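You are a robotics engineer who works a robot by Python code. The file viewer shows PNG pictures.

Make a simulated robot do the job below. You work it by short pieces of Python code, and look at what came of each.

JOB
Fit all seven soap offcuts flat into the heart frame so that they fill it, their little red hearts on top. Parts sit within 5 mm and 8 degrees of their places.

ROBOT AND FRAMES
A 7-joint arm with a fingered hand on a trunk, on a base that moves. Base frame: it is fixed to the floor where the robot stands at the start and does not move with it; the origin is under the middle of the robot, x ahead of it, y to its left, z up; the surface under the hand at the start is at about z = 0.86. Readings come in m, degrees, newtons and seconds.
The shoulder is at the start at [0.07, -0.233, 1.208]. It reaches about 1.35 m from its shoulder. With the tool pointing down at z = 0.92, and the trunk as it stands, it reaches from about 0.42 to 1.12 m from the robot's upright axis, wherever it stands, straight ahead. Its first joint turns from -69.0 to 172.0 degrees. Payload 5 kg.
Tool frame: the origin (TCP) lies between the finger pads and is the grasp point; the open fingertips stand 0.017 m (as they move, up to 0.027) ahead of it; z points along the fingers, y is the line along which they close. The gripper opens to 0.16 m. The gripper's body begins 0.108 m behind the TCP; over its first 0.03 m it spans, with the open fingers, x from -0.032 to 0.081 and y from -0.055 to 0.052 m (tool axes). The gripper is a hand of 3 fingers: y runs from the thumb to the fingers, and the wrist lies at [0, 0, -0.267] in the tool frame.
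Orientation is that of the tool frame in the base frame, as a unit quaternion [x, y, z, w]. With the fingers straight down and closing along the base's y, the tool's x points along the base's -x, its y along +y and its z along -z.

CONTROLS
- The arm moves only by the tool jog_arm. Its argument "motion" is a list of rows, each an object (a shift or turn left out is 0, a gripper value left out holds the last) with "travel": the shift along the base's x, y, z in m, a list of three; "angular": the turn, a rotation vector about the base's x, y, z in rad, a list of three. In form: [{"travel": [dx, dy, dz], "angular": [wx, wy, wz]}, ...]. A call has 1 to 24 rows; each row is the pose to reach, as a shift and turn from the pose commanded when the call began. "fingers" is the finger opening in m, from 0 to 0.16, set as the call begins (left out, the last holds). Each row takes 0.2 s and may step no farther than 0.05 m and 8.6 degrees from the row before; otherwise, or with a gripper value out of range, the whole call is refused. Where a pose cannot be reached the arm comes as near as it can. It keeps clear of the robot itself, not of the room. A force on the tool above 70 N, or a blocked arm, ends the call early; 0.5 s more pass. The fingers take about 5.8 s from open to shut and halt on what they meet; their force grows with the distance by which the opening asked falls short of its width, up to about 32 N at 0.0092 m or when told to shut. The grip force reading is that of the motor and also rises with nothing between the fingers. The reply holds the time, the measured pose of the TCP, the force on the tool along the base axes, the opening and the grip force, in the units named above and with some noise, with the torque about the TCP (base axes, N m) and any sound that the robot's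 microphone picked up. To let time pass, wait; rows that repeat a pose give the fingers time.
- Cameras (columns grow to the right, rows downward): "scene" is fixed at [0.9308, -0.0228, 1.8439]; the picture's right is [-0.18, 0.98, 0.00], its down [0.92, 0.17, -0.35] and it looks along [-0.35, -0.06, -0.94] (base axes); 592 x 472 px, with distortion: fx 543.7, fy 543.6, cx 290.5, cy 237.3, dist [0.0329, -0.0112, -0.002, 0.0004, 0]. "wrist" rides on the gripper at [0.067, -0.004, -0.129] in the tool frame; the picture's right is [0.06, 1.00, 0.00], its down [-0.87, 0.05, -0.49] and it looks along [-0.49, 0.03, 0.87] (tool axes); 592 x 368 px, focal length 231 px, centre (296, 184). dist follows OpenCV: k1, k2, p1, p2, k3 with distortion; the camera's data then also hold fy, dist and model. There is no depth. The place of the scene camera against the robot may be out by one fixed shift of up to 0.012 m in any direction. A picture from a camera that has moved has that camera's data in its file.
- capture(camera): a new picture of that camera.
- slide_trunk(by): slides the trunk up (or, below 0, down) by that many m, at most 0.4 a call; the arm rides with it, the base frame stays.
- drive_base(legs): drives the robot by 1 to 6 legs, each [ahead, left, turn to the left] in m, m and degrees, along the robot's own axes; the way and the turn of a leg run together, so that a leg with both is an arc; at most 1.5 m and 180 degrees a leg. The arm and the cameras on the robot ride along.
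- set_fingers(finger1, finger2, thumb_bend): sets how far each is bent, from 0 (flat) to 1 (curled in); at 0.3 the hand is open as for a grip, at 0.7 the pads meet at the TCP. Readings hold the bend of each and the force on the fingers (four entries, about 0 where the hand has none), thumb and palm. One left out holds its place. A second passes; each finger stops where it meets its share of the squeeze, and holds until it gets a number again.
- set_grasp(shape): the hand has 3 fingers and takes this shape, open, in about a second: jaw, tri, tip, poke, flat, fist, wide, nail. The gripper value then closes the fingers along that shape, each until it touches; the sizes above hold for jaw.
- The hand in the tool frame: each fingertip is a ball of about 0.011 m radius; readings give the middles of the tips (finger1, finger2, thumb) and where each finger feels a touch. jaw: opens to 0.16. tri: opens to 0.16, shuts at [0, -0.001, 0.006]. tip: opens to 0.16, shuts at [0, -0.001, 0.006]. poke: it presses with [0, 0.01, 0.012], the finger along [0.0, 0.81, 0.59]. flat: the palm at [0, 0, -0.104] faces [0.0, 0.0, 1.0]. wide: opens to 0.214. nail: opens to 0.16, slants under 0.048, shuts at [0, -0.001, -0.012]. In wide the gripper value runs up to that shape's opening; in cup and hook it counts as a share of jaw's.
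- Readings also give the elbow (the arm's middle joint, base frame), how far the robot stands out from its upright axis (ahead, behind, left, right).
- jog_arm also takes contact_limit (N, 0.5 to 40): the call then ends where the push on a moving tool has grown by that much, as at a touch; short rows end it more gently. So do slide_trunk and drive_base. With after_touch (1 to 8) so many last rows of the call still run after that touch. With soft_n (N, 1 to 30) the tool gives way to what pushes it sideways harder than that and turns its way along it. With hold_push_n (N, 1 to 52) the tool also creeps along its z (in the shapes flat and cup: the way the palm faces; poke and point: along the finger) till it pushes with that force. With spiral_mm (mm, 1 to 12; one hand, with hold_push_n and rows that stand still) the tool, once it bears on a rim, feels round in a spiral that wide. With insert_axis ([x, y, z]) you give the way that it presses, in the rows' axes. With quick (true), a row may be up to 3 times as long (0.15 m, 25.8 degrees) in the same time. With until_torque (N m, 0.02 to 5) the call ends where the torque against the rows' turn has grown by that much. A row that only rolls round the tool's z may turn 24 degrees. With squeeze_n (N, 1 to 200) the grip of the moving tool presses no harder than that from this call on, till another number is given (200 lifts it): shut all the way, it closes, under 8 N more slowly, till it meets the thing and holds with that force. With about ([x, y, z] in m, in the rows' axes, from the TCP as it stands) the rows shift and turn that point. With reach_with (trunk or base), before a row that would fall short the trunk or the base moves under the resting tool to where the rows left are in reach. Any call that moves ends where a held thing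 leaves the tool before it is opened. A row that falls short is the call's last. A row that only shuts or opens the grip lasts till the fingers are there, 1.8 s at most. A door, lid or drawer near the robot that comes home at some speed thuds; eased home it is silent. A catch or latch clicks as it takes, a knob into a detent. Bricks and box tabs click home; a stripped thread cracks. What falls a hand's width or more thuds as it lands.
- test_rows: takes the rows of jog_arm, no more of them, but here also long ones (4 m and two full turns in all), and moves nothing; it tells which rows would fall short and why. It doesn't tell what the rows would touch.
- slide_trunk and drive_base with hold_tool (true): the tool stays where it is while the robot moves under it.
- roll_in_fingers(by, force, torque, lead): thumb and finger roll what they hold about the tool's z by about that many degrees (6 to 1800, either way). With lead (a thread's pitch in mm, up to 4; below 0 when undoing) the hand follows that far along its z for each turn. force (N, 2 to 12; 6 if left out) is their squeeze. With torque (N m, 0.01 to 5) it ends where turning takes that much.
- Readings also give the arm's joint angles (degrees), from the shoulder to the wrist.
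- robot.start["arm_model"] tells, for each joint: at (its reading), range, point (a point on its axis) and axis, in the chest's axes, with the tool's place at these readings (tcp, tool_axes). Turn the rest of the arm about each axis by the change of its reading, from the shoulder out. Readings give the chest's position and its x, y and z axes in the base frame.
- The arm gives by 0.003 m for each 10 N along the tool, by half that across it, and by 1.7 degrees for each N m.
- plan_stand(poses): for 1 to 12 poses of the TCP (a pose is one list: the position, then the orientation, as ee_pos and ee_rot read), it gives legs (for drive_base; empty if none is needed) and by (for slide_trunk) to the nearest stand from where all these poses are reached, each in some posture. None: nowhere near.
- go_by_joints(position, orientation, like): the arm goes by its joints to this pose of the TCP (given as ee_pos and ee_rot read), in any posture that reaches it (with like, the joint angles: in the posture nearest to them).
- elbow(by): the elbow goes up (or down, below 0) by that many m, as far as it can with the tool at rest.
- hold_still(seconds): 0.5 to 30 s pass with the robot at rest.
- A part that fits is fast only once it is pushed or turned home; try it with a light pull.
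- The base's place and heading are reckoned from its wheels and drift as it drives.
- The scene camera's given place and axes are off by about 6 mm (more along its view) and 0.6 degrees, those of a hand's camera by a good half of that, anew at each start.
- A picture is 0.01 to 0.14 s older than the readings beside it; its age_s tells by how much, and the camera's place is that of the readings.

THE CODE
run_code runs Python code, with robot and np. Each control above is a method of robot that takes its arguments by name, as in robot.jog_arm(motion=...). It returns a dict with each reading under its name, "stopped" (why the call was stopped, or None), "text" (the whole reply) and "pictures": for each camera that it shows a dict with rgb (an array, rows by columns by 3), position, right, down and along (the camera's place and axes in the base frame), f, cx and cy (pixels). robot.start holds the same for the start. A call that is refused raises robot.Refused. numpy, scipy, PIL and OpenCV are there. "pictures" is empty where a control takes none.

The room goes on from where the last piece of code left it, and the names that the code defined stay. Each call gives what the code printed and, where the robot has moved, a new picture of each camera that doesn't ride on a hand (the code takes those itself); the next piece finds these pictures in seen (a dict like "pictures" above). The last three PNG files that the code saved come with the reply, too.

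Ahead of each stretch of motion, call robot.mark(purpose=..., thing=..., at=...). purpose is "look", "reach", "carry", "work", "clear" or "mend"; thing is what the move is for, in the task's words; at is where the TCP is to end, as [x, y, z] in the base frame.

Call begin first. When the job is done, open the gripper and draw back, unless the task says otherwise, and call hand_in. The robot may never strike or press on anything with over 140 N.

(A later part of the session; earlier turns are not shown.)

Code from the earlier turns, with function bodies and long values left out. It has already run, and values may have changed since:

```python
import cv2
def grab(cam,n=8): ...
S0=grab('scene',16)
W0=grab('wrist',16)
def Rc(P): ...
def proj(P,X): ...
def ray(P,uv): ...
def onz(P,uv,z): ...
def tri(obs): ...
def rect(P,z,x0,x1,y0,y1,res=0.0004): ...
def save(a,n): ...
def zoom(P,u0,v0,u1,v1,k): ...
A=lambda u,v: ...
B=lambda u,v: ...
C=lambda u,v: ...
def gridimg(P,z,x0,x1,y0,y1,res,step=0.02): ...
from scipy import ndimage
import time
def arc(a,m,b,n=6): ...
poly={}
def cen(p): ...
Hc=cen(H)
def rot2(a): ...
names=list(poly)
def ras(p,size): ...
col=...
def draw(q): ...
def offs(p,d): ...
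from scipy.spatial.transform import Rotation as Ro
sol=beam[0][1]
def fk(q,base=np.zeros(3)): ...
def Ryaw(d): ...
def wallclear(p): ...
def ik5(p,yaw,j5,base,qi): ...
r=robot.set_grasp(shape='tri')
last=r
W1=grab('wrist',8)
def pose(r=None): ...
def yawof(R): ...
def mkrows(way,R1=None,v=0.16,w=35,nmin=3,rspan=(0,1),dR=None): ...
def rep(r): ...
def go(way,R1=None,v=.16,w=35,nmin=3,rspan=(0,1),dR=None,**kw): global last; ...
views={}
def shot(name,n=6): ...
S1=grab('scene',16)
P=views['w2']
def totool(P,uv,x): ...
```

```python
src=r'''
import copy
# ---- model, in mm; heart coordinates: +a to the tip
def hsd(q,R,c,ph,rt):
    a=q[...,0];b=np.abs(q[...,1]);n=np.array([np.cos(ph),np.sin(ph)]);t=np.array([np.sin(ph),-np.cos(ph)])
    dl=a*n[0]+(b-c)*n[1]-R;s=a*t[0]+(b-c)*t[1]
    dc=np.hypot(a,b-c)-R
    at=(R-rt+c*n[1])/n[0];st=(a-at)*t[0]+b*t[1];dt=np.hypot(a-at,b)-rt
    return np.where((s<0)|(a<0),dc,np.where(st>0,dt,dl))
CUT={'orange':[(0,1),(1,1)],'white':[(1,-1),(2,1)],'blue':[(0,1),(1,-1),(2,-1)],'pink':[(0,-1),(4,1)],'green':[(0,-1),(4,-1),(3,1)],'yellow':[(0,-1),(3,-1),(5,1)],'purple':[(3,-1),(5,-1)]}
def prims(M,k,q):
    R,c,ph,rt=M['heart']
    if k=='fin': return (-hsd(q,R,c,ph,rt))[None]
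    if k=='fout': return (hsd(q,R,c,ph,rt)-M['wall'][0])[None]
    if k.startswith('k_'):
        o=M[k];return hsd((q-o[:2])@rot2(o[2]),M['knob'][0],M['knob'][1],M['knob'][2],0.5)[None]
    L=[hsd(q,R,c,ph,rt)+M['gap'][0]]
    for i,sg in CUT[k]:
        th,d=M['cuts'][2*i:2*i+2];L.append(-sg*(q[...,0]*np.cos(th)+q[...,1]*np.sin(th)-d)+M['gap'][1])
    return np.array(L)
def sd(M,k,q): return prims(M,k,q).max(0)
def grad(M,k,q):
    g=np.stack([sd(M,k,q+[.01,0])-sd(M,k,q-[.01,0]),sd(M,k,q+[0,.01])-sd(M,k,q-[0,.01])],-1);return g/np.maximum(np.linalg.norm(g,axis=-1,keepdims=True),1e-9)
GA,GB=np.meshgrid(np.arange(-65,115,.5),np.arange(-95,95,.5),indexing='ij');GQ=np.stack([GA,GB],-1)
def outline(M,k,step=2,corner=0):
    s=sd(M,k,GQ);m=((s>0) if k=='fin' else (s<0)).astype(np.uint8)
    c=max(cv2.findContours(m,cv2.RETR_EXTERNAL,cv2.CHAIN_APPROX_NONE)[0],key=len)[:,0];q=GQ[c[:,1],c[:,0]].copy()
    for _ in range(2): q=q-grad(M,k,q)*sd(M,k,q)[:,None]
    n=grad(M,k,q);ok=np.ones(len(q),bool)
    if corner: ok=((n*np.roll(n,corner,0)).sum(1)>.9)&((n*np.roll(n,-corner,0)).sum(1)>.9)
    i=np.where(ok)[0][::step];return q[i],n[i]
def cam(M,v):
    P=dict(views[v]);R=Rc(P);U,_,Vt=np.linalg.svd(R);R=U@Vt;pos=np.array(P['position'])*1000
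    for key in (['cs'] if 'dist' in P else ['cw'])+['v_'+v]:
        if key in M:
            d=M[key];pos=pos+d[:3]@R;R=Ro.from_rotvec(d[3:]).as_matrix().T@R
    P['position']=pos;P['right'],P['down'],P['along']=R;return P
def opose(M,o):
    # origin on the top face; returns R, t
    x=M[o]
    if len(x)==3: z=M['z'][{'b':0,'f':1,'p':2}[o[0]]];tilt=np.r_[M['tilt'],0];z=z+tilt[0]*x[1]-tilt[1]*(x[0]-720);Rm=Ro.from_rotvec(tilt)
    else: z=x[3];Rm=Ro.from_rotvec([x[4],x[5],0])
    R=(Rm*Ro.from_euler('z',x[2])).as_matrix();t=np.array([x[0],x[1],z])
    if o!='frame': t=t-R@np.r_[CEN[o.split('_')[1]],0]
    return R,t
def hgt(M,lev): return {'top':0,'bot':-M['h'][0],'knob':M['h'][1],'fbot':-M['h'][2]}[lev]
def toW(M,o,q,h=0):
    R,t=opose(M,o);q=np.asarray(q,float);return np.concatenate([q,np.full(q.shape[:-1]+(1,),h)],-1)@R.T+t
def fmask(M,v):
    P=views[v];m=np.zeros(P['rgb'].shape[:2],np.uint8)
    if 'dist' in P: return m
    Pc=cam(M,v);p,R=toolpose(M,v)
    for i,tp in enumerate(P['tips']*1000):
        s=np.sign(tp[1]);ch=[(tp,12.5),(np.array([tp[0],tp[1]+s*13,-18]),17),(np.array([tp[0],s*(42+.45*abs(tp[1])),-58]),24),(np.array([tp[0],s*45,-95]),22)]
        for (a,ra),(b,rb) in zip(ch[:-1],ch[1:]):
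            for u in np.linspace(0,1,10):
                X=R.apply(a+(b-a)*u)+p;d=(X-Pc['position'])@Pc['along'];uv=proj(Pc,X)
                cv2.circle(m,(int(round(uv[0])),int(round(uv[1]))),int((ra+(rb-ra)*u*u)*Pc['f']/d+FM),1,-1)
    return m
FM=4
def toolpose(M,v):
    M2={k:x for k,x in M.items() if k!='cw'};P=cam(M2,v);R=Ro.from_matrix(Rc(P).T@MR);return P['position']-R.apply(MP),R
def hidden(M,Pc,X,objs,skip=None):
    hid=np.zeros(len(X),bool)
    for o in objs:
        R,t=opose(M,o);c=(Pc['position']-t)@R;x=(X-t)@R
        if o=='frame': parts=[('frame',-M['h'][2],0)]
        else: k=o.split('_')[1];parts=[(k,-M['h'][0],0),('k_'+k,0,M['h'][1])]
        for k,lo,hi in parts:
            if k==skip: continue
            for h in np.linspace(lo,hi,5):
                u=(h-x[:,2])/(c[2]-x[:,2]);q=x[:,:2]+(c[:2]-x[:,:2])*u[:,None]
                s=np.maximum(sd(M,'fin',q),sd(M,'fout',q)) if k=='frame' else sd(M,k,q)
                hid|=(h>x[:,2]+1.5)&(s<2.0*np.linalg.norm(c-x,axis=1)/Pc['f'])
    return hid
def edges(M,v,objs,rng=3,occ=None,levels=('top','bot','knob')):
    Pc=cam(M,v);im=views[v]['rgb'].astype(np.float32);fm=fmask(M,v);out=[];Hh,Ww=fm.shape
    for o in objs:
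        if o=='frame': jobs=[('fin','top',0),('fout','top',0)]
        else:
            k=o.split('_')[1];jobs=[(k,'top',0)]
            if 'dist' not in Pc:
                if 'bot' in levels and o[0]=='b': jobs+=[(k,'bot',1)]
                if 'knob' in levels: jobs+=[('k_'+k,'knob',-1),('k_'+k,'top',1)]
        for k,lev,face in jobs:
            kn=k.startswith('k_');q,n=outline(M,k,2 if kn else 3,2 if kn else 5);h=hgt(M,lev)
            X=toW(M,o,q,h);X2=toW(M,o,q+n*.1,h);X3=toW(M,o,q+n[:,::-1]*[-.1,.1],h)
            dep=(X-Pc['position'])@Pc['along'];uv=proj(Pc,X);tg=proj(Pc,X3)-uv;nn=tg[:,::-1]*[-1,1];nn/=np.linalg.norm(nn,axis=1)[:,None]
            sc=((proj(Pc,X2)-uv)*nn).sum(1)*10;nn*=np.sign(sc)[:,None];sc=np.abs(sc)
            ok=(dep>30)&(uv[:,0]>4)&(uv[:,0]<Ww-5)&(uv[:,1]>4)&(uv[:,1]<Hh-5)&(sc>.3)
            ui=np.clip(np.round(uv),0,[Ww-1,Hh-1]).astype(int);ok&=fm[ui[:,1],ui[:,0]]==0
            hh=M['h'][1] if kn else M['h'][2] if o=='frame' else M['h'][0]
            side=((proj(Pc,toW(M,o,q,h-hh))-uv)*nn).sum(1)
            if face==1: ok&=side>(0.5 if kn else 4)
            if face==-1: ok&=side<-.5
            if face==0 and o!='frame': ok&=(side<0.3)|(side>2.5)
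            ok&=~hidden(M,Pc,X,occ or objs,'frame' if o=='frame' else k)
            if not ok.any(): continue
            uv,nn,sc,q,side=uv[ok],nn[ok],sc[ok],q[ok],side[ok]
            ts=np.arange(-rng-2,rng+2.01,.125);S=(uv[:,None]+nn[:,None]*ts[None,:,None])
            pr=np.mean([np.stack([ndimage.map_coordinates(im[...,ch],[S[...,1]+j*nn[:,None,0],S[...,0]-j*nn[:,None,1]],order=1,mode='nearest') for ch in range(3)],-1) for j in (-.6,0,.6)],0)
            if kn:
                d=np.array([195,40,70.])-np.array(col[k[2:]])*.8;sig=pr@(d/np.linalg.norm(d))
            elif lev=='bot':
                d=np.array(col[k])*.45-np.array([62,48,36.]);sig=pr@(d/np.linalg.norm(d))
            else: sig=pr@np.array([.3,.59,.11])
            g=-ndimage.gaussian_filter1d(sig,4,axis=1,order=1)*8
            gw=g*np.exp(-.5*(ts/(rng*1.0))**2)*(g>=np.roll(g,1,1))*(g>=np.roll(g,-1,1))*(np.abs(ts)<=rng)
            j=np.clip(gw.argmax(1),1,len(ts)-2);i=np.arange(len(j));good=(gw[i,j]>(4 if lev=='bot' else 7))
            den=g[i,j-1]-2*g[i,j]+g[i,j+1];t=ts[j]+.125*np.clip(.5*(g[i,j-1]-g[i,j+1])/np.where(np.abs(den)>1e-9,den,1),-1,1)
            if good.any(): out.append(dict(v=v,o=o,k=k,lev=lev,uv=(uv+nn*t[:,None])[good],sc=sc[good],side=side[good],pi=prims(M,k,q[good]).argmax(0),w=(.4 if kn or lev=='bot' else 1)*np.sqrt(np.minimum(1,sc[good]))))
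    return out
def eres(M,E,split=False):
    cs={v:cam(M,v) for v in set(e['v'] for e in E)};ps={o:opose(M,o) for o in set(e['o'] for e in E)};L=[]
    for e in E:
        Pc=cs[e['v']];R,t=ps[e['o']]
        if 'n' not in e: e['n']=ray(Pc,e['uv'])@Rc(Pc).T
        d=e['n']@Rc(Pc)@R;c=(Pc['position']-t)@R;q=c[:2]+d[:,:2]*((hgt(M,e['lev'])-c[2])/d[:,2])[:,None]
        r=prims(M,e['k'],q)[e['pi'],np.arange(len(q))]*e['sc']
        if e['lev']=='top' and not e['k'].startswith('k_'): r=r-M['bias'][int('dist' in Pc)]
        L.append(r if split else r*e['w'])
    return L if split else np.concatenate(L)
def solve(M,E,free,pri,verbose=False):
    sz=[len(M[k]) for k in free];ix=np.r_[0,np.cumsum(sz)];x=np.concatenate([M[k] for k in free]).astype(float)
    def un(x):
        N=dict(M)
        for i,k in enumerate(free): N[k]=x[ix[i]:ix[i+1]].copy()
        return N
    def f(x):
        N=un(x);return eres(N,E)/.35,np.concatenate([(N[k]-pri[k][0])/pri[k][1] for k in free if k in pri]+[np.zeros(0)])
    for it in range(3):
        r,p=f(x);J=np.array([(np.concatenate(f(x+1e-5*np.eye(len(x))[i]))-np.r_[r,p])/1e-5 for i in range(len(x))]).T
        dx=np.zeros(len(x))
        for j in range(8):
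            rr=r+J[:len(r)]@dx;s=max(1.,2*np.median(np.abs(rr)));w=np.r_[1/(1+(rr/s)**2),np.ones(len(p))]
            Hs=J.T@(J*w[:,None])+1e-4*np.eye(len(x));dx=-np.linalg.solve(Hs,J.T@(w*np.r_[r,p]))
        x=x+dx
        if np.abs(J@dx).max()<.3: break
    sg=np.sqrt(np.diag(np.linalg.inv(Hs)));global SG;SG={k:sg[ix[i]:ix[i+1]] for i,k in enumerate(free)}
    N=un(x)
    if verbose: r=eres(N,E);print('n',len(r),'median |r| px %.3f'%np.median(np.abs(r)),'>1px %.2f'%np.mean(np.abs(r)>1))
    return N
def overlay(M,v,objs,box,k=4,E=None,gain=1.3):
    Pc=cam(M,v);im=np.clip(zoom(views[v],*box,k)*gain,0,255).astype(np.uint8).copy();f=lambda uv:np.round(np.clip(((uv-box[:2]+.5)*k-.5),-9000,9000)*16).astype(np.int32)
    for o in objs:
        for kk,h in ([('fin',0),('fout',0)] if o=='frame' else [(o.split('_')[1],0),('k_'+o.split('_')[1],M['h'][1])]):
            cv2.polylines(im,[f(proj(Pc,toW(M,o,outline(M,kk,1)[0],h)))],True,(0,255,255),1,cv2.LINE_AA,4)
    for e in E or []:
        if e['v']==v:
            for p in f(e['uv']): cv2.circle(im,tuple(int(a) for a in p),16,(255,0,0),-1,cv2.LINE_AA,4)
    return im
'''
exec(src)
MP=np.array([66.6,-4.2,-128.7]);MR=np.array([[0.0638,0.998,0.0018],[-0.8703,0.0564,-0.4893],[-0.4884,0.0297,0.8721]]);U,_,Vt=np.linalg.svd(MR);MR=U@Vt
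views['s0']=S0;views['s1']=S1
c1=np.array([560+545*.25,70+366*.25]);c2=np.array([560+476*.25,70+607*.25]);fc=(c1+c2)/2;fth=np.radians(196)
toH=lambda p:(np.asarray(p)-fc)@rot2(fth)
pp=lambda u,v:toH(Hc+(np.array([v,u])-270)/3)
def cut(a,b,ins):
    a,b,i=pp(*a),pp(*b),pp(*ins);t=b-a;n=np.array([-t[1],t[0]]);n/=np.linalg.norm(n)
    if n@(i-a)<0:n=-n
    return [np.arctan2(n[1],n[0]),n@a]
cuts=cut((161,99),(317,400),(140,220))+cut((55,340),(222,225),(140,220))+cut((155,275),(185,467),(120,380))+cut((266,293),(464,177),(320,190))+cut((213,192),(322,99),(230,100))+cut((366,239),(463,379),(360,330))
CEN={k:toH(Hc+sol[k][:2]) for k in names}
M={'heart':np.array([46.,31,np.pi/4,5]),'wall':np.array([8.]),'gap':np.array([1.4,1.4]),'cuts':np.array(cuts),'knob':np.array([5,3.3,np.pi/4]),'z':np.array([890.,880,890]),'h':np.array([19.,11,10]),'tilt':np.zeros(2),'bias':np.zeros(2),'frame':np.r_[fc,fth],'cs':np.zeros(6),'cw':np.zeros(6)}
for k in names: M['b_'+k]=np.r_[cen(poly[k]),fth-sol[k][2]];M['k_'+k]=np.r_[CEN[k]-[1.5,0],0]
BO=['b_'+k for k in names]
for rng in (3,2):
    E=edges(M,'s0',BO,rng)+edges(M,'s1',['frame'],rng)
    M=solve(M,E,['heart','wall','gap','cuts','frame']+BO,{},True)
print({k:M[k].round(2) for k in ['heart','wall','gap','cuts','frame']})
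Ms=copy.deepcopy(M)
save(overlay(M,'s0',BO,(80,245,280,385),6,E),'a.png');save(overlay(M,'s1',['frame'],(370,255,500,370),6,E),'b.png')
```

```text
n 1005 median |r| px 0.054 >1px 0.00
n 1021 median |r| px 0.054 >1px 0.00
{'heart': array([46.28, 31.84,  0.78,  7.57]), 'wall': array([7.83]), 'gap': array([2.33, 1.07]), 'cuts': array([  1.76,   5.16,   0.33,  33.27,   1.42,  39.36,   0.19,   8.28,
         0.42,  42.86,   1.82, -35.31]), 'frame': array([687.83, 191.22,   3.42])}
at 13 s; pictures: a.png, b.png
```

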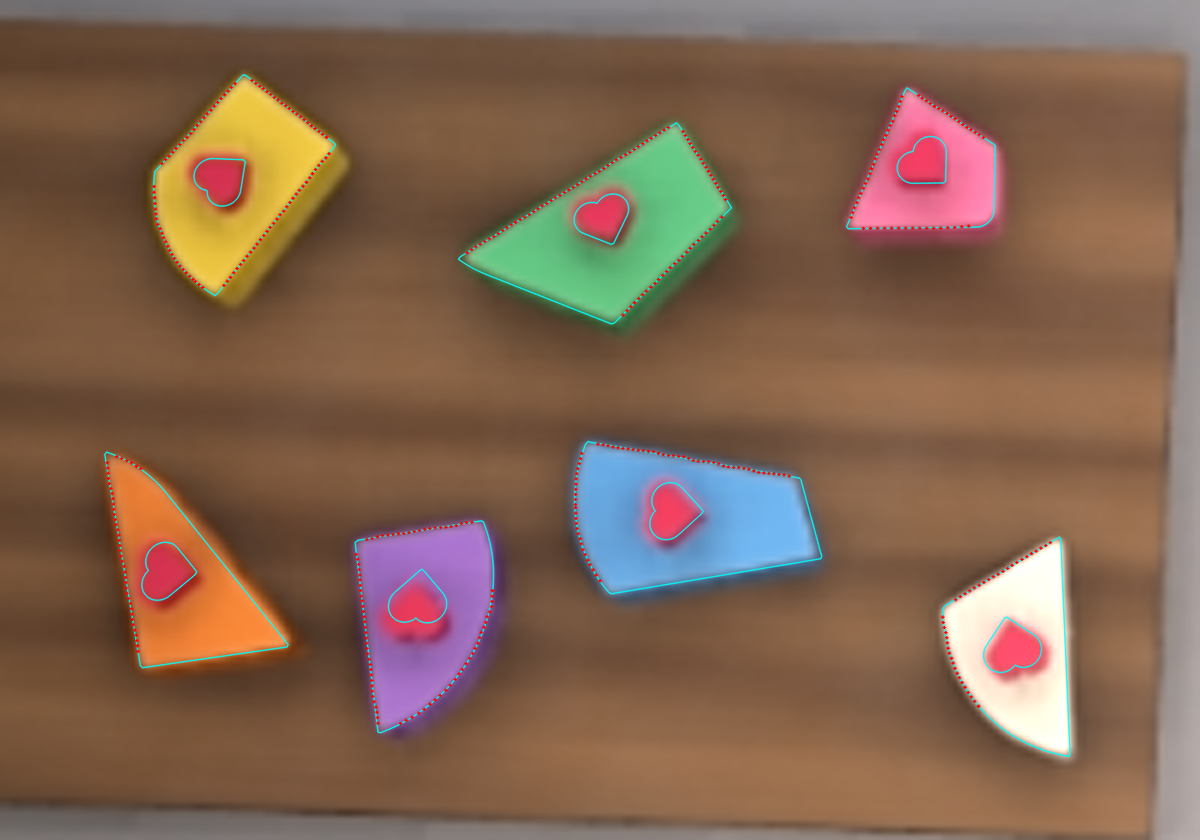

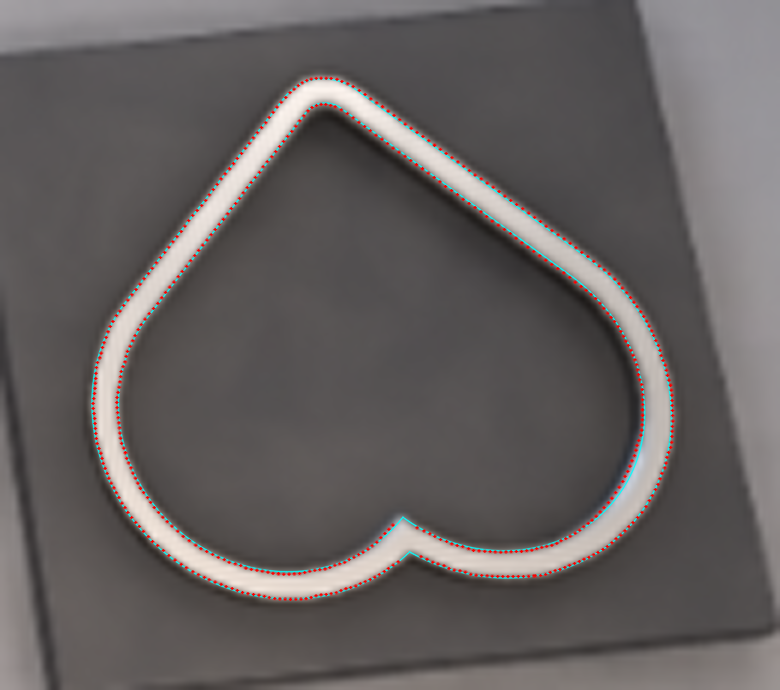

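```python
M=copy.deepcopy(Ms);sh=np.array([6.7,-14.5,-3.5])
for o in BO+['frame']: M[o][:2]+=sh[:2]
M['z']+=sh[2];M['cs'][:3]=Rc(S0)@sh
for k in names:
    q=GQ[sd(M,k,GQ)<0];M['k_'+k][:2]=q.mean(0)-[1.5,0]
VP=(np.zeros(6),np.array([.5,.5,.5,.0015,.0015,.0015]))
pri={'cw':(np.zeros(6),np.array([2,2,3,.004,.004,.004])),'cs':(np.zeros(6),np.array([12,12,15,.012,.012,.012])),'tilt':(np.zeros(2),.002),'bias':(np.zeros(2),.1)}
for k in names: pri['k_'+k]=(M['k_'+k].copy(),np.array([3,3,.03]))
for v in ('w1','w2'): M['v_'+v]=np.zeros(6);pri['v_'+v]=VP
t0=time.time()
for rng in (5,3):
    E=edges(M,'s0',BO,2)+edges(M,'s1',['frame'],2)+edges(M,'w1',BO+['frame'],rng,levels=())+edges(M,'w2',BO+['frame'],rng,levels=())
    M=solve(M,E,['frame','z','cs','v_w1','v_w2']+BO,pri,True)
KN=['k_'+k for k in names]
for rng in (3,2,2):
    E=edges(M,'s0',BO,2)+edges(M,'s1',['frame'],2)+edges(M,'w1',BO+['frame'],rng)+edges(M,'w2',BO+['frame'],rng)
    M=solve(M,E,['frame','z','cs','cw','v_w1','v_w2','heart','wall','gap','cuts','h','knob','bias']+BO+KN,pri,True)
np.set_printoptions(suppress=True,linewidth=160)
for k in SG: print(k,M[k].round(3),SG[k].round(3))
print(time.time()-t0)
save(overlay(M,'w2',BO,(80,5,360,190),5,E),'a.png');save(overlay(M,'w1',BO+['frame'],(0,30,460,200),3.5,E),'b.png')
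```

```text
n 2415 median |r| px 0.105 >1px 0.01
n 2556 median |r| px 0.107 >1px 0.01
n 3088 median |r| px 0.063 >1px 0.00
n 3019 median |r| px 0.063 >1px 0.00
n 3017 median |r| px 0.063 >1px 0.00
frame [700.224 172.512   3.418] [2.355 2.08  0.003]
z [885.333 891.454 886.5  ] [  2.835   2.863 100.   ]
cs [-6.356  1.174  5.967 -0.006 -0.008  0.004] [2.976 3.613 3.126 0.003 0.003 0.003]
cw [ 0.074  0.391  0.239 -0.003  0.002  0.002] [1.944 1.971 2.899 0.002 0.002 0.003]
v_w1 [-0.208 -0.07   0.034  0.     0.     0.   ] [0.479 0.451 0.446 0.001 0.001 0.001]
v_w2 [ 0.212  0.094 -0.027 -0.001  0.    -0.   ] [0.481 0.454 0.443 0.001 0.001 0.001]
heart [45.414 31.066  0.786  8.375] [0.168 0.128 0.001 0.394]
wall [7.182] [0.14]
gap [2.16  0.801] [0.236 0.125]
cuts [  1.746   4.834   0.309  31.356   1.392  37.792   0.181   8.428   0.411  41.918   1.807 -34.652] [0.003 0.157 0.01  0.4   0.015 0.248 0.005 0.206 0.006 0.281 0.006 0.226]
h [19.063 10.433 10.   ] [  0.223   0.633 100.   ]
knob [5.112 3.346 0.762] [0.257 0.279 0.052]
bias [0.128 0.137] [0.047 0.039]
b_yellow [ 716.682 -396.111    2.501] [2.413 2.295 0.006]
b_green [ 708.095 -280.035    0.593] [2.332 2.13  0.006]
b_pink [ 674.116 -187.735    0.987] [2.317 2.107 0.005]
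b_blue [ 788.865 -239.083    1.758] [2.263 2.064 0.015]
b_white [ 810.716 -135.158   -2.721] [2.262 2.013 0.016]
b_orange [ 830.282 -376.428    1.727] [2.382 2.34  0.007]
b_purple [ 826.74  -303.193    3.301] [2.295 2.217 0.008]
k_yellow [-19.384 -19.441  -0.001] [0.397 0.317 0.027]
k_green [ 28.104 -24.974   0.   ] [0.296 0.295 0.027]
k_pink [62.28  -2.367  0.005] [0.473 0.303 0.028]
k_blue [-15.033  22.226   0.   ] [0.688 0.596 0.03 ]
k_white [-11.1    54.902   0.   ] [0.756 0.674 0.03 ]
k_orange [33.98  36.799 -0.002] [0.64  0.584 0.028]
k_purple [ -7.494 -56.311   0.   ] [2.999 2.999 0.03 ]
5.456800222396851
at 13 s; pictures: a.png, b.png
```

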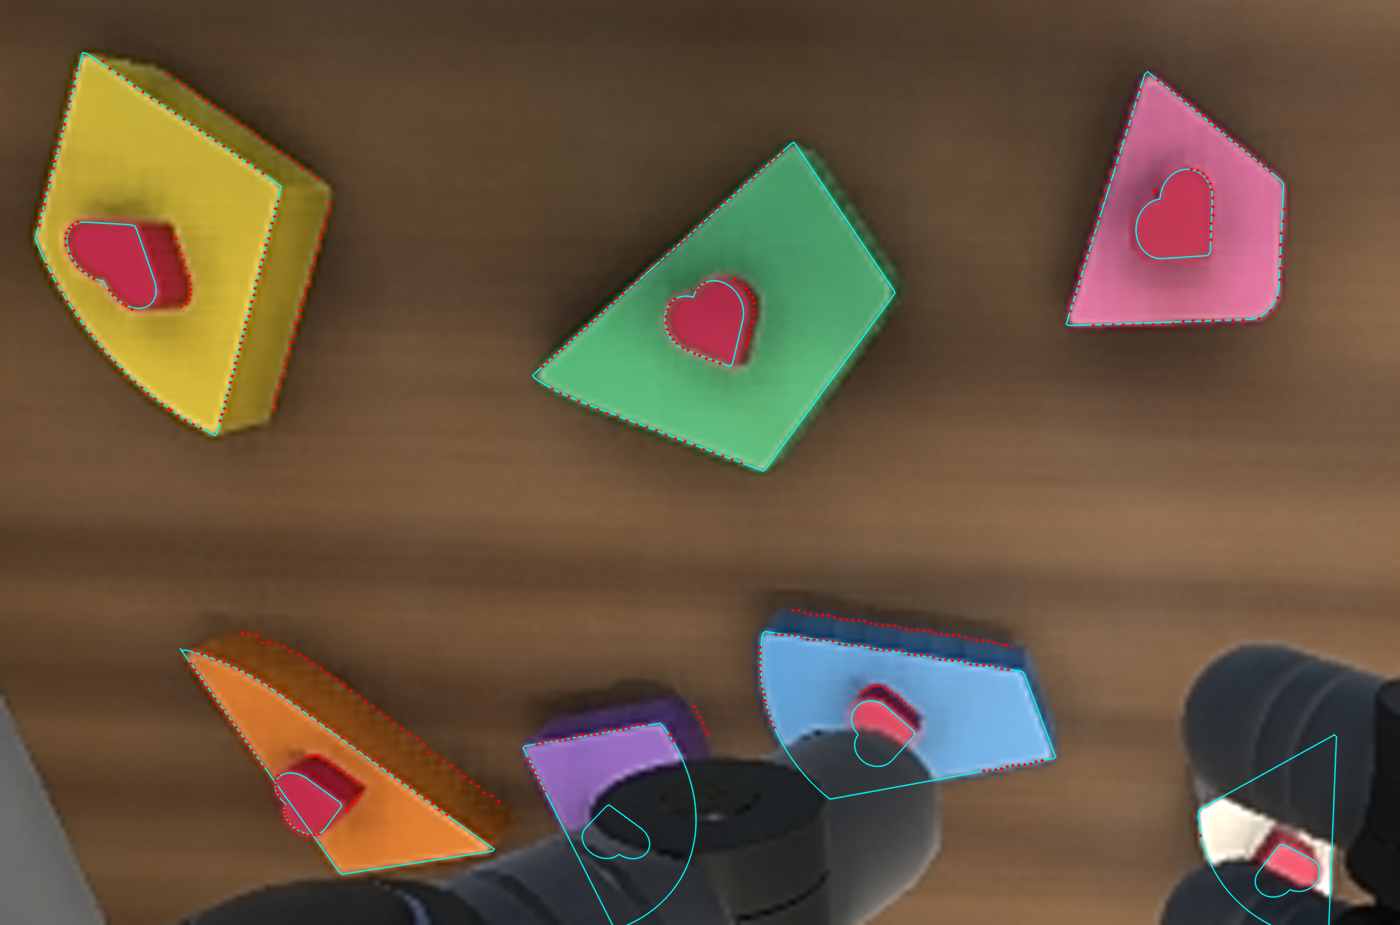

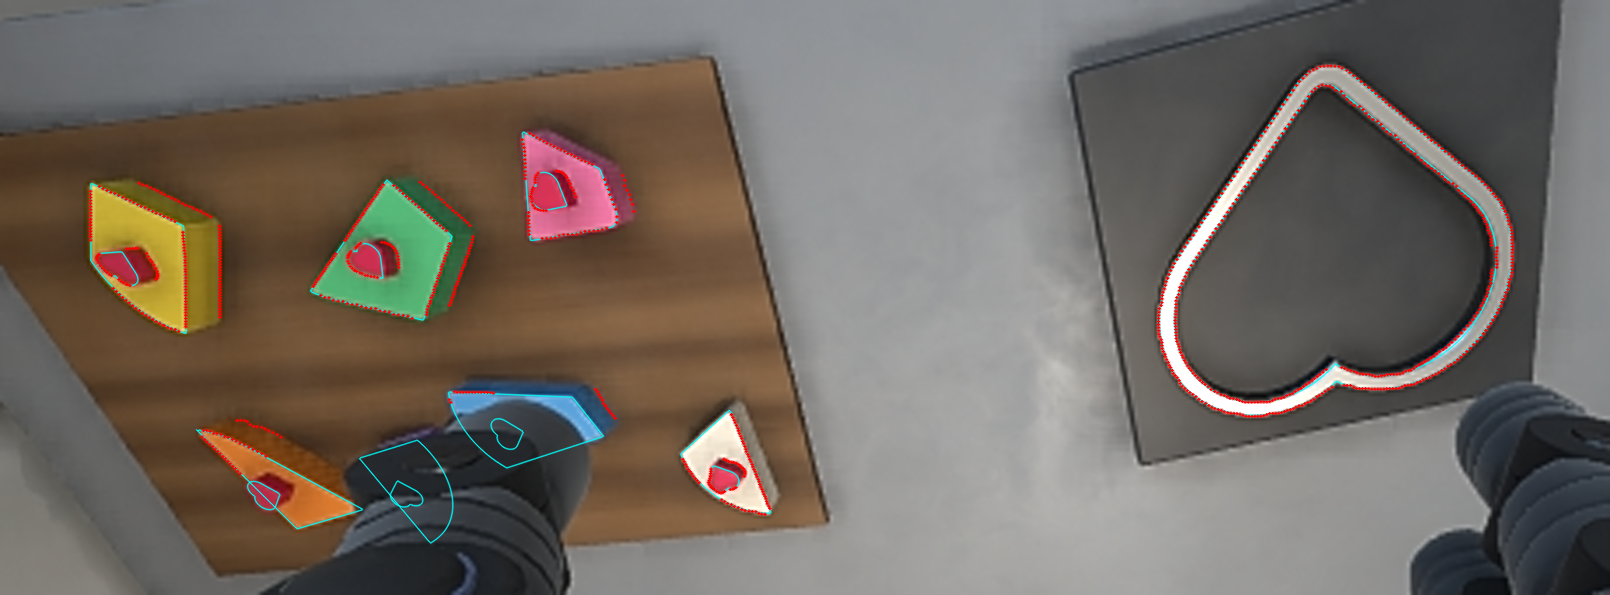

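```python
def tipover(M,v,box=(225,120,375,225),k=8,gain=2):
    Pc=cam(M,v);p,R=toolpose(M,v);im=np.clip(zoom(views[v],*box,k)*gain,0,255).astype(np.uint8).copy()
    for tp,rad in zip(views[v]['tips']*1000,(10.2,10.2,11.4)):
        X=R.apply(tp)+p;d=X-Pc['position'];D=np.linalg.norm(d);d/=D;a=np.cross(d,[0,1,0]);a/=np.linalg.norm(a);b=np.cross(d,a);t=np.linspace(0,2*np.pi,60)[:,None]
        uv=proj(Pc,X+rad*(a*np.cos(t)+b*np.sin(t)))
        cv2.polylines(im,[np.round(((uv-box[:2]+.5)*k-.5)*16).astype(np.int32)],True,(255,255,0),1,cv2.LINE_AA,4)
    return im
save(tipover(M,'w2'),'a.png');save(tipover(M,'w1',(100,125,480,235),4),'b.png')
def knobW(M,o): k=o.split('_')[1];return toW(M,o,M['k_'+k][:2])
print(knobW(M,'b_blue'),np.degrees(M['b_blue'][2])-90)
```

```text
[ 789.99942614 -241.38619322  885.33268354] 10.716585896196676
at 13 s; pictures: a.png, b.png
```

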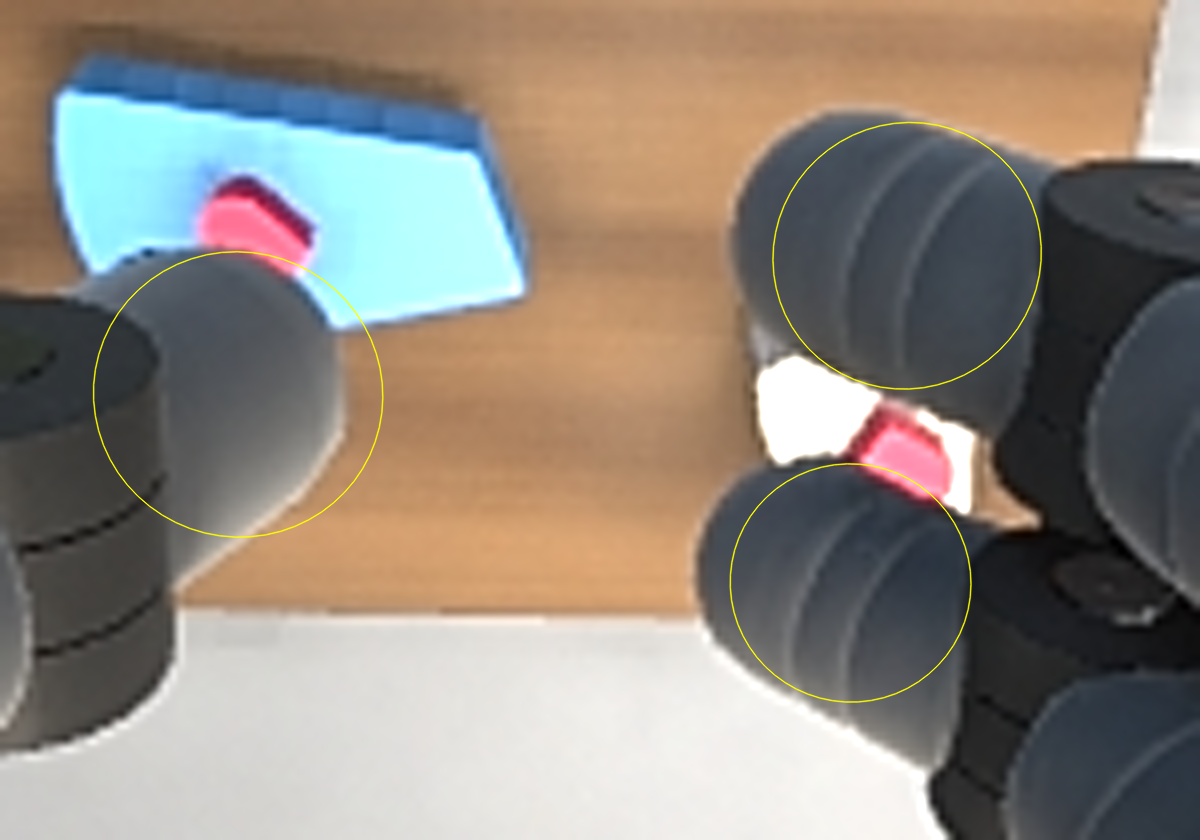

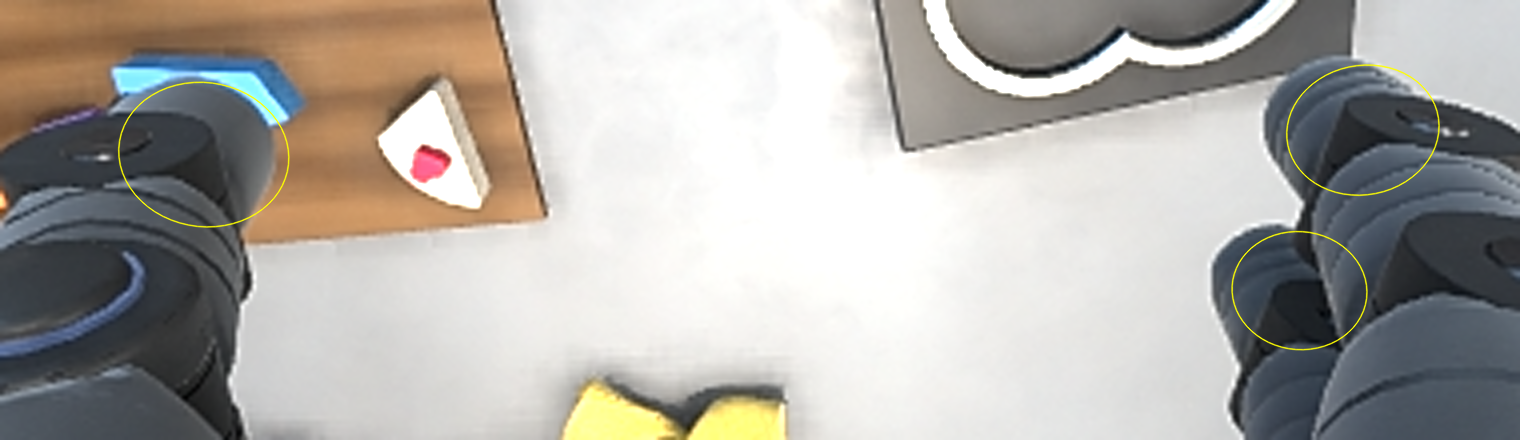

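```python
def toolcam(M):
    d=M['cw'];R=Ro.from_rotvec(d[3:]).as_matrix().T@MR
    return dict(position=MP+d[:3]@MR,right=R[0],down=R[1],along=R[2],f=W0['f'],cx=W0['cx'],cy=W0['cy'])
def tipedges(M,v,arcs,rng=3):
    Pc=toolcam(M);im=views[v]['rgb'].mean(2);out=[]
    for i,(tp,ar) in enumerate(zip(views[v]['tips']*1000,arcs)):
        rad=M['rad'][i//2];d=tp-Pc['position'];d/=np.linalg.norm(d);a=np.cross(Pc['down'],d);a/=np.linalg.norm(a);b=np.cross(a,d);t=np.radians(np.arange(ar[0],ar[1],4))[:,None]
        uv=proj(Pc,tp+rad*(a*np.cos(t)+b*np.sin(t)));nn=uv-proj(Pc,tp);nn/=np.linalg.norm(nn,axis=1)[:,None]
        ts=np.arange(-rng-2,rng+2.01,.125);S=uv[:,None]+nn[:,None]*ts[None,:,None]
        g=ndimage.gaussian_filter1d(ndimage.map_coordinates(im,[S[...,1],S[...,0]],order=1),4,axis=1,order=1)*(np.abs(ts)<=rng)
        out.append((i,tp,uv+nn*ts[g.argmax(1)][:,None]))
    return out
def tipres(M):
    Pc=toolcam(M);L=[]
    for i,tp,uv in TE:
        d=ray(Pc,uv);d/=np.linalg.norm(d,axis=1)[:,None];L.append(np.linalg.norm(np.cross(d,tp-Pc['position']),axis=1)-M['rad'][i//2])
    return np.concatenate(L)
src=src.replace("for k in free if k in pri]+[np.zeros(0)])","for k in free if k in pri]+[np.tanh(tipres(N)/.7)*.7/1.0 if 'rad' in free else np.zeros(0)])")
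exec(src)
M['rad']=np.array([10.3,11.4]);pri['rad']=(M['rad'].copy(),.5)
N=dict(M);N['cw']=M['cw']+[3,.6,0,0,0,0]
TE=tipedges(N,'w2',[(85,235),(80,225),(-20,115)])+tipedges(N,'w1',[(85,195),(90,190),(-5,95)])
M=solve(M,E,['frame','z','cs','cw','rad','v_w1','v_w2','heart','wall','gap','cuts','h','knob','bias']+BO+KN,pri,True)
for k in ['cw','rad','z','frame']: print(k,M[k].round(3),SG[k].round(3))
print(tipres(M).round(1))
save(tipover(M,'w2'),'a.png');save(tipover(M,'w1',(100,125,480,235),4),'b.png')
print(knobW(M,'b_blue'),np.degrees(M['b_blue'][2])-90)
```

```text
n 3017 median |r| px 0.063 >1px 0.00
cw [ 3.125  1.558 -1.3   -0.002  0.003  0.002] [0.389 0.317 0.459 0.002 0.002 0.002]
rad [10.073 11.137] [0.231 0.242]
z [887.34  893.475 886.5  ] [  1.08    1.138 100.   ]
frame [699.921 175.513   3.419] [0.819 0.896 0.002]
[ 0.   0.   0.1  0.1  0.2  0.4  0.2  0.3  0.2  0.3  0.2  0.2  0.3  0.2  0.2  0.2  0.2  0.1  0.3  0.2 -0.   0.   0.2  0.1 -0.  -0.1 -0.1 -0.2 -0.2 -0.1  1.1
  1.4 -0.3 -0.1 -0.1 -0.4  1.8  0.6 -0.   0.2 -0.2 -0.3 -0.2 -0.3 -0.6 -0.5 -0.3 -0.6 -0.4 -0.5 -0.3 -0.4 -0.4 -0.2 -0.5 -0.4 -0.3 -0.2 -0.4 -0.2 -0.1 -0.2
 -0.2 -0.2 -0.1  0.  -0.  -0.2  0.1  0.2  0.1  0.3  0.2  0.   0.2 -0.4 -0.7 -0.6 -0.7 -0.8 -0.8 -0.8 -0.7 -0.5 -0.4 -0.2  0.3 -0.   0.1  0.  -0.1 -0.   0.
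  0.  -0.1 -0.1  0.  -0.1  0.1 -0.1 -0.2 -0.2 -0.4 -0.4 -0.4 -0.3 -0.2  0.1  0.4 -1.1 -1.2 -0.2 -0.4 -0.4 -0.3 -0.5 -0.5 -0.5 -0.6 -0.6 -0.5  0.   0.2  0.2
  0.1  0.2  0.2  0.1  0.1  0.1  0.1 -0.1 -0.1 -0.1  0.  -0.1 -0.2  0.3  0.2  0.3  0.  -0.   0.1  0.1  0.  -0.  -0.1  0.1  0.1  0.   0.   0.2  0.2  0.2  0.2
  0.2  0.1 -0.1 -0.1 -0.2 -0.1 -0.1 -0.3 -0.3 -0.2 -0.   0.   0.2  0.3  0.1  0.3  0.2  0.1  0.1  0.2  0.2  0.1  0.1  0.2  0.   0.2  0.4  0.2  0.1  0.2  0.1
  0.1]
[ 789.85936023 -238.21906652  887.34001033] 10.745006747000659
at 13 s; pictures: a.png, b.png
```

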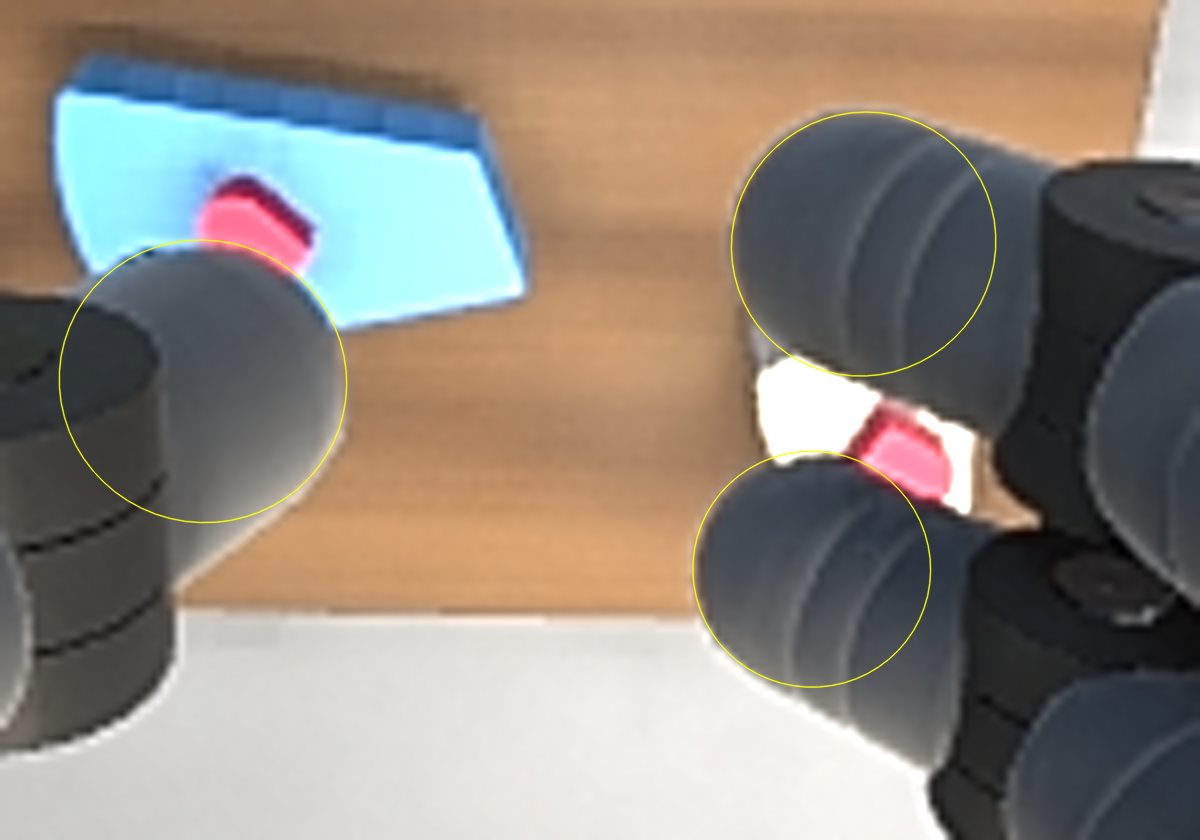

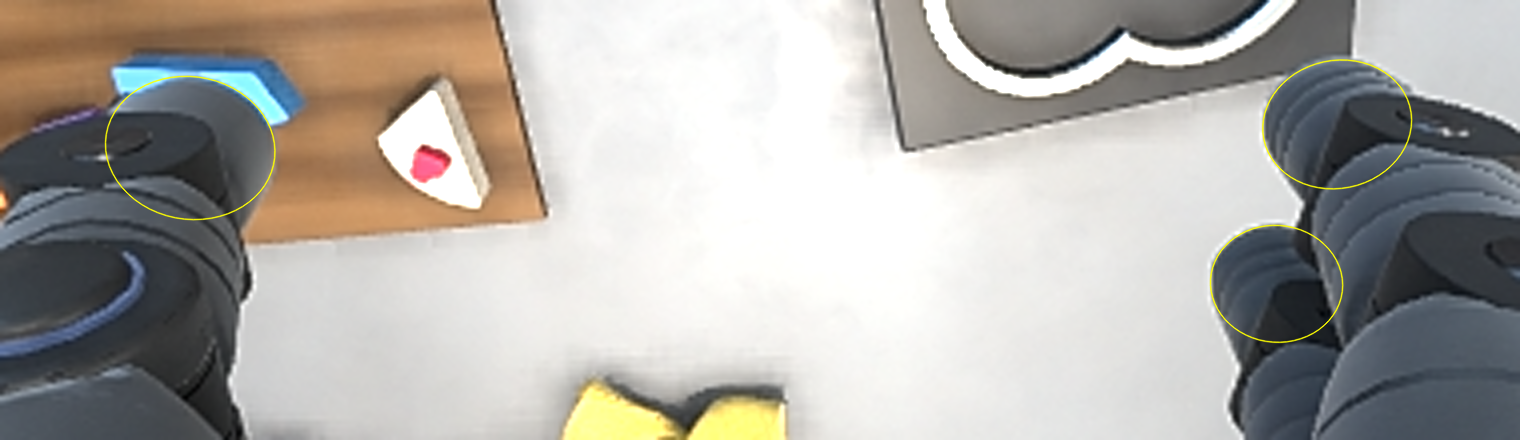

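```python
def graspof(M,o):
    k=o.split('_')[1];return toW(M,o,M['k_'+k][:2]-[2.6,0])/1000,(np.degrees(M[o][2])-90+120)%360-120
g,yw=graspof(M,'b_blue')
robot.mark(purpose='reach',thing='blue soap offcut',at=list(g+[0,0,.017]))
go([g+[0,0,.075],g+[0,0,.042]],Ryaw(yw),v=.1,fingers=0.016)
print(g,yw)
P=shot('w3')
VO={'s0':list(BO),'s1':['frame'],'w1':BO+['frame'],'w2':BO+['frame'],'w3':list(BO)}
def addview(v,objs): M['v_'+v]=np.zeros(6);pri['v_'+v]=VP;VO[v]=list(objs)
addview('w3',BO)
for rng in (4,2):
    E3=edges(M,'w3',BO,rng);M=solve(M,E3,['v_w3'],pri,True)
print(M['v_w3'],toolpose(M,'w3')[0],P['R'].inv().apply(P['position']-P['p']))
save(overlay(M,'w3',BO,(0,0,592,368),2.5,E3),'a.png')
```

```text
t 15.1 stop None p [ 0.7912 -0.2403  0.9293] yaw 10.67 zax [-0.0072 -0.0087 -0.9999] F [-0.1, -0.9, -0.2] w 0.0163 g 0.1 ff [0.0, 0.1, 0.0, 0.0, 0.0, 0.0] 
  tips [[0.0154, 0.0181, 0.0055], [-0.015, 0.0175, 0.0057], [0.0002, -0.0196, 0.0053]] q [125.1, 52.9, -137.1, 87.8, -73.6, 20.3, 18.2] elbow clear 0.18 base [0.0022, 0.3409, -0.6]
[ 0.7903441  -0.24077348  0.88734001] 10.745006747000673
n 385 median |r| px 0.107 >1px 0.00
n 385 median |r| px 0.112 >1px 0.00
[ 0.79773449  0.17943068 -0.5592333   0.00088795 -0.0018309   0.0006003 ] [ 791.38084184 -240.12706728  929.17835762] [ 0.06644352 -0.00469642 -0.12789582]
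at 15 s; pictures: scene, a.png
```

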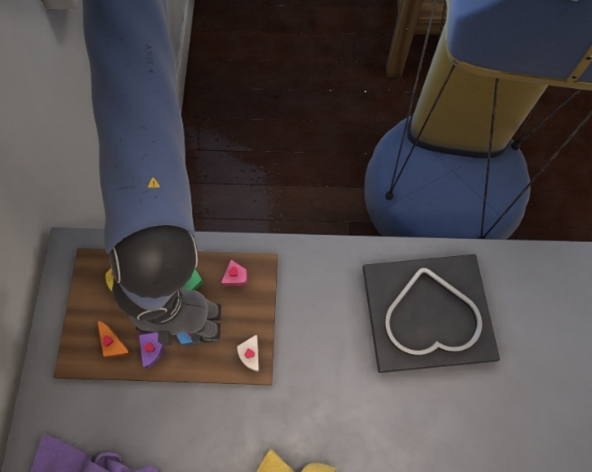

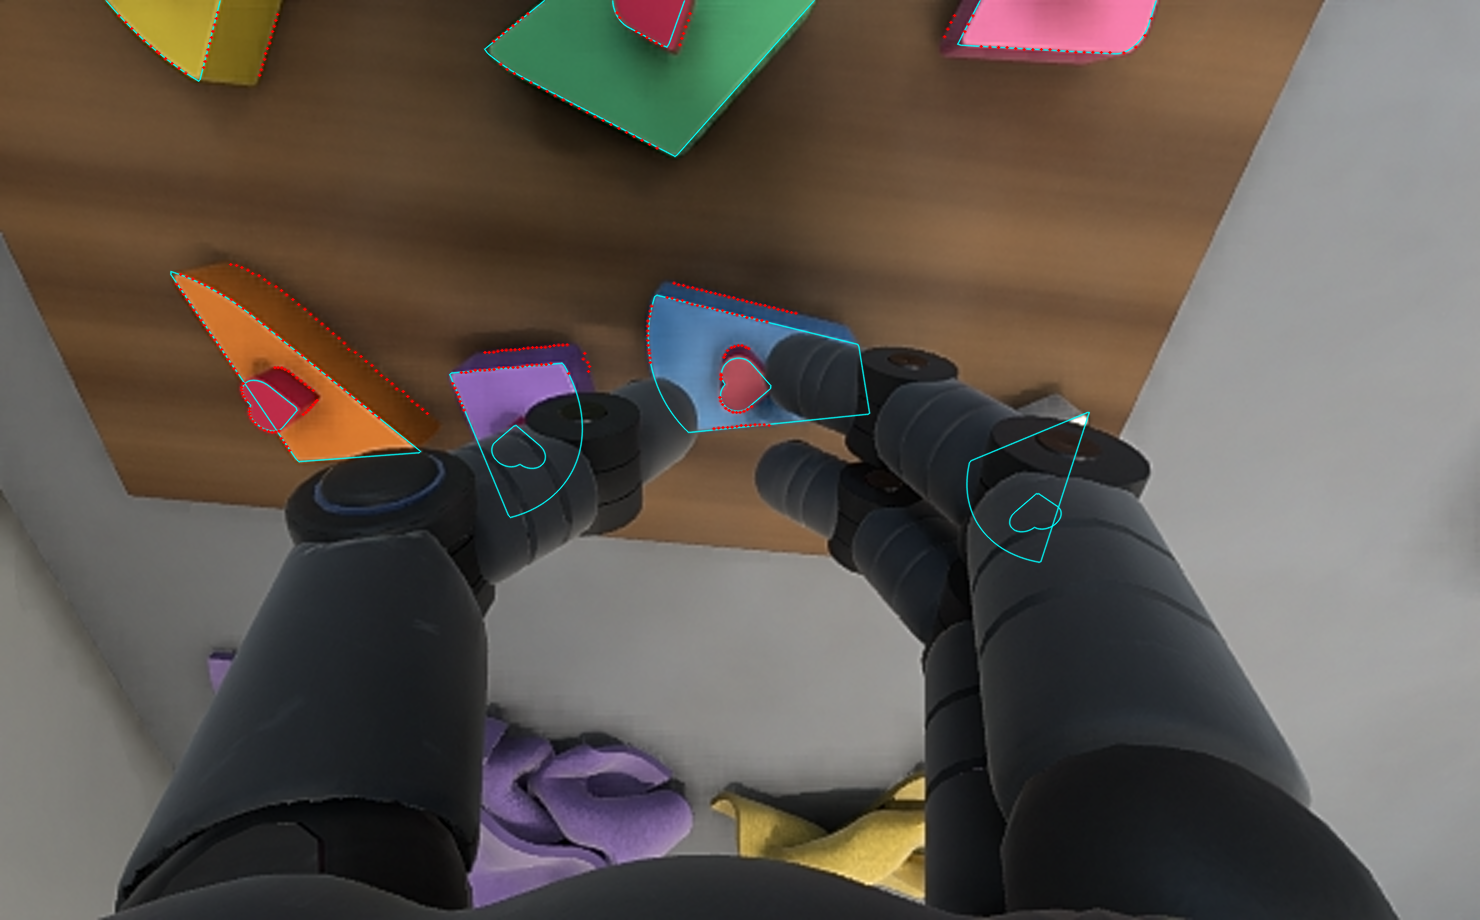

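```python
EC={}
def bundle(vs=None,redo=(),rng=2):
    global M
    vs=vs or list(VO)
    for v in vs:
        if v not in EC or v in redo or redo=='all': EC[v]=edges(M,v,VO[v],rng)
    E=sum((EC[v] for v in vs),[]);objs=sorted(set(e['o'] for e in E))
    M=solve(M,E,['z','cs','cw','rad','heart','wall','gap','cuts','h','knob','bias']+objs+KN+['v_'+v for v in vs if 'v_'+v in M],pri,True)
    for k in ['z','cw','heart','wall','gap','h','knob','bias','frame']: print(' ',k,M[k].round(3),SG[k].round(3))
bundle()
def state(v):
    p,R=toolpose(M,v);print('tool by sight',p.round(1),'yaw %.2f'%yawof(R),'zax',R.as_matrix()[:,2].round(4),'| read',views[v]['p'],'yaw %.2f'%yawof(views[v]['R']),views[v]['R'].as_matrix()[:,2].round(4),'| v',M['v_'+v].round(4));return p/1000,R
p,R=state('w3');g,yw=graspof(M,'b_blue');print(g,yw)
d=g+[0,0,.0165]-p;pr=pose()[0]
go([pr+d*[1,1,.45],pr+d],dR=(Ryaw(yw)*R.inv()).as_rotvec()*.8,v=.025,contact_limit=2.5)
P=shot('w4');addview('w4',BO)
for rng in (4,2):
    E3=edges(M,'w4',BO,rng);M=solve(M,E3,['v_w4'],pri,True)
state('w4')
save(overlay(M,'w4',BO,(200,90,400,230),6,E3),'a.png')
```

```text
n 3375 median |r| px 0.066 >1px 0.00
  z [886.778 892.697 886.5  ] [  0.757   0.83  100.   ]
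  cw [ 3.272  1.619 -1.341 -0.002  0.002  0.001] [0.361 0.294 0.452 0.001 0.001 0.002]
  heart [45.417 31.103  0.785  7.996] [0.13  0.108 0.001 0.337]
  wall [7.336] [0.112]
  gap [1.877 0.812] [0.19  0.093]
  h [18.919 10.695 10.   ] [  0.144   0.421 100.   ]
  knob [5.06  3.497 0.767] [0.178 0.199 0.035]
  bias [0.076 0.101] [0.036 0.031]
  frame [699.933 175.878   3.419] [0.765 0.765 0.002]
tool by sight [ 791.6 -240.6  928.8] yaw 10.58 zax [-0.0051 -0.0079 -1.    ] | read [ 0.7912 -0.2403  0.9293] yaw 10.67 [-0.0072 -0.0087 -0.9999] | v [ 0.1867  0.0493 -0.182   0.0003 -0.0011  0.0003]
[ 0.79069631 -0.24134989  0.88677827] 9.972446021287567
t 17.1 stop stopped in row 7: the force on the tool changed by as much as was asked; the commanded pose now lies on the row's line, as far along as the tool got p [ 0.7892 -0.2422  0.9068] yaw 10.21 zax [-0.006  -0.0005 -1.    ] F [-0.2, -0.7, 0.5] w 0.0163 g 0.0 ff [0.0, 0.1, 0.1, 0.0, 0.8, 0.1] 
  tips [[0.0154, 0.0181, 0.0055], [-0.015, 0.0175, 0.0057], [0.0002, -0.0196, 0.0053]] q [123.3, 53.7, -136.6, 87.9, -72.2, 19.4, 18.7] elbow clear 0.17 base [0.0022, 0.3409, -0.5]
n 331 median |r| px 0.108 >1px 0.02
n 325 median |r| px 0.097 >1px 0.00
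tool by sight [ 790.3 -242.8  906.2] yaw 10.08 zax [-0.0024  0.0025 -1.    ] | read [ 0.7892 -0.2422  0.9068] yaw 10.21 [-0.006  -0.0005 -1.    ] | v [-0.5628 -0.8489  0.1186 -0.      0.0006 -0.0001]
at 17 s; pictures: scene, a.png
```

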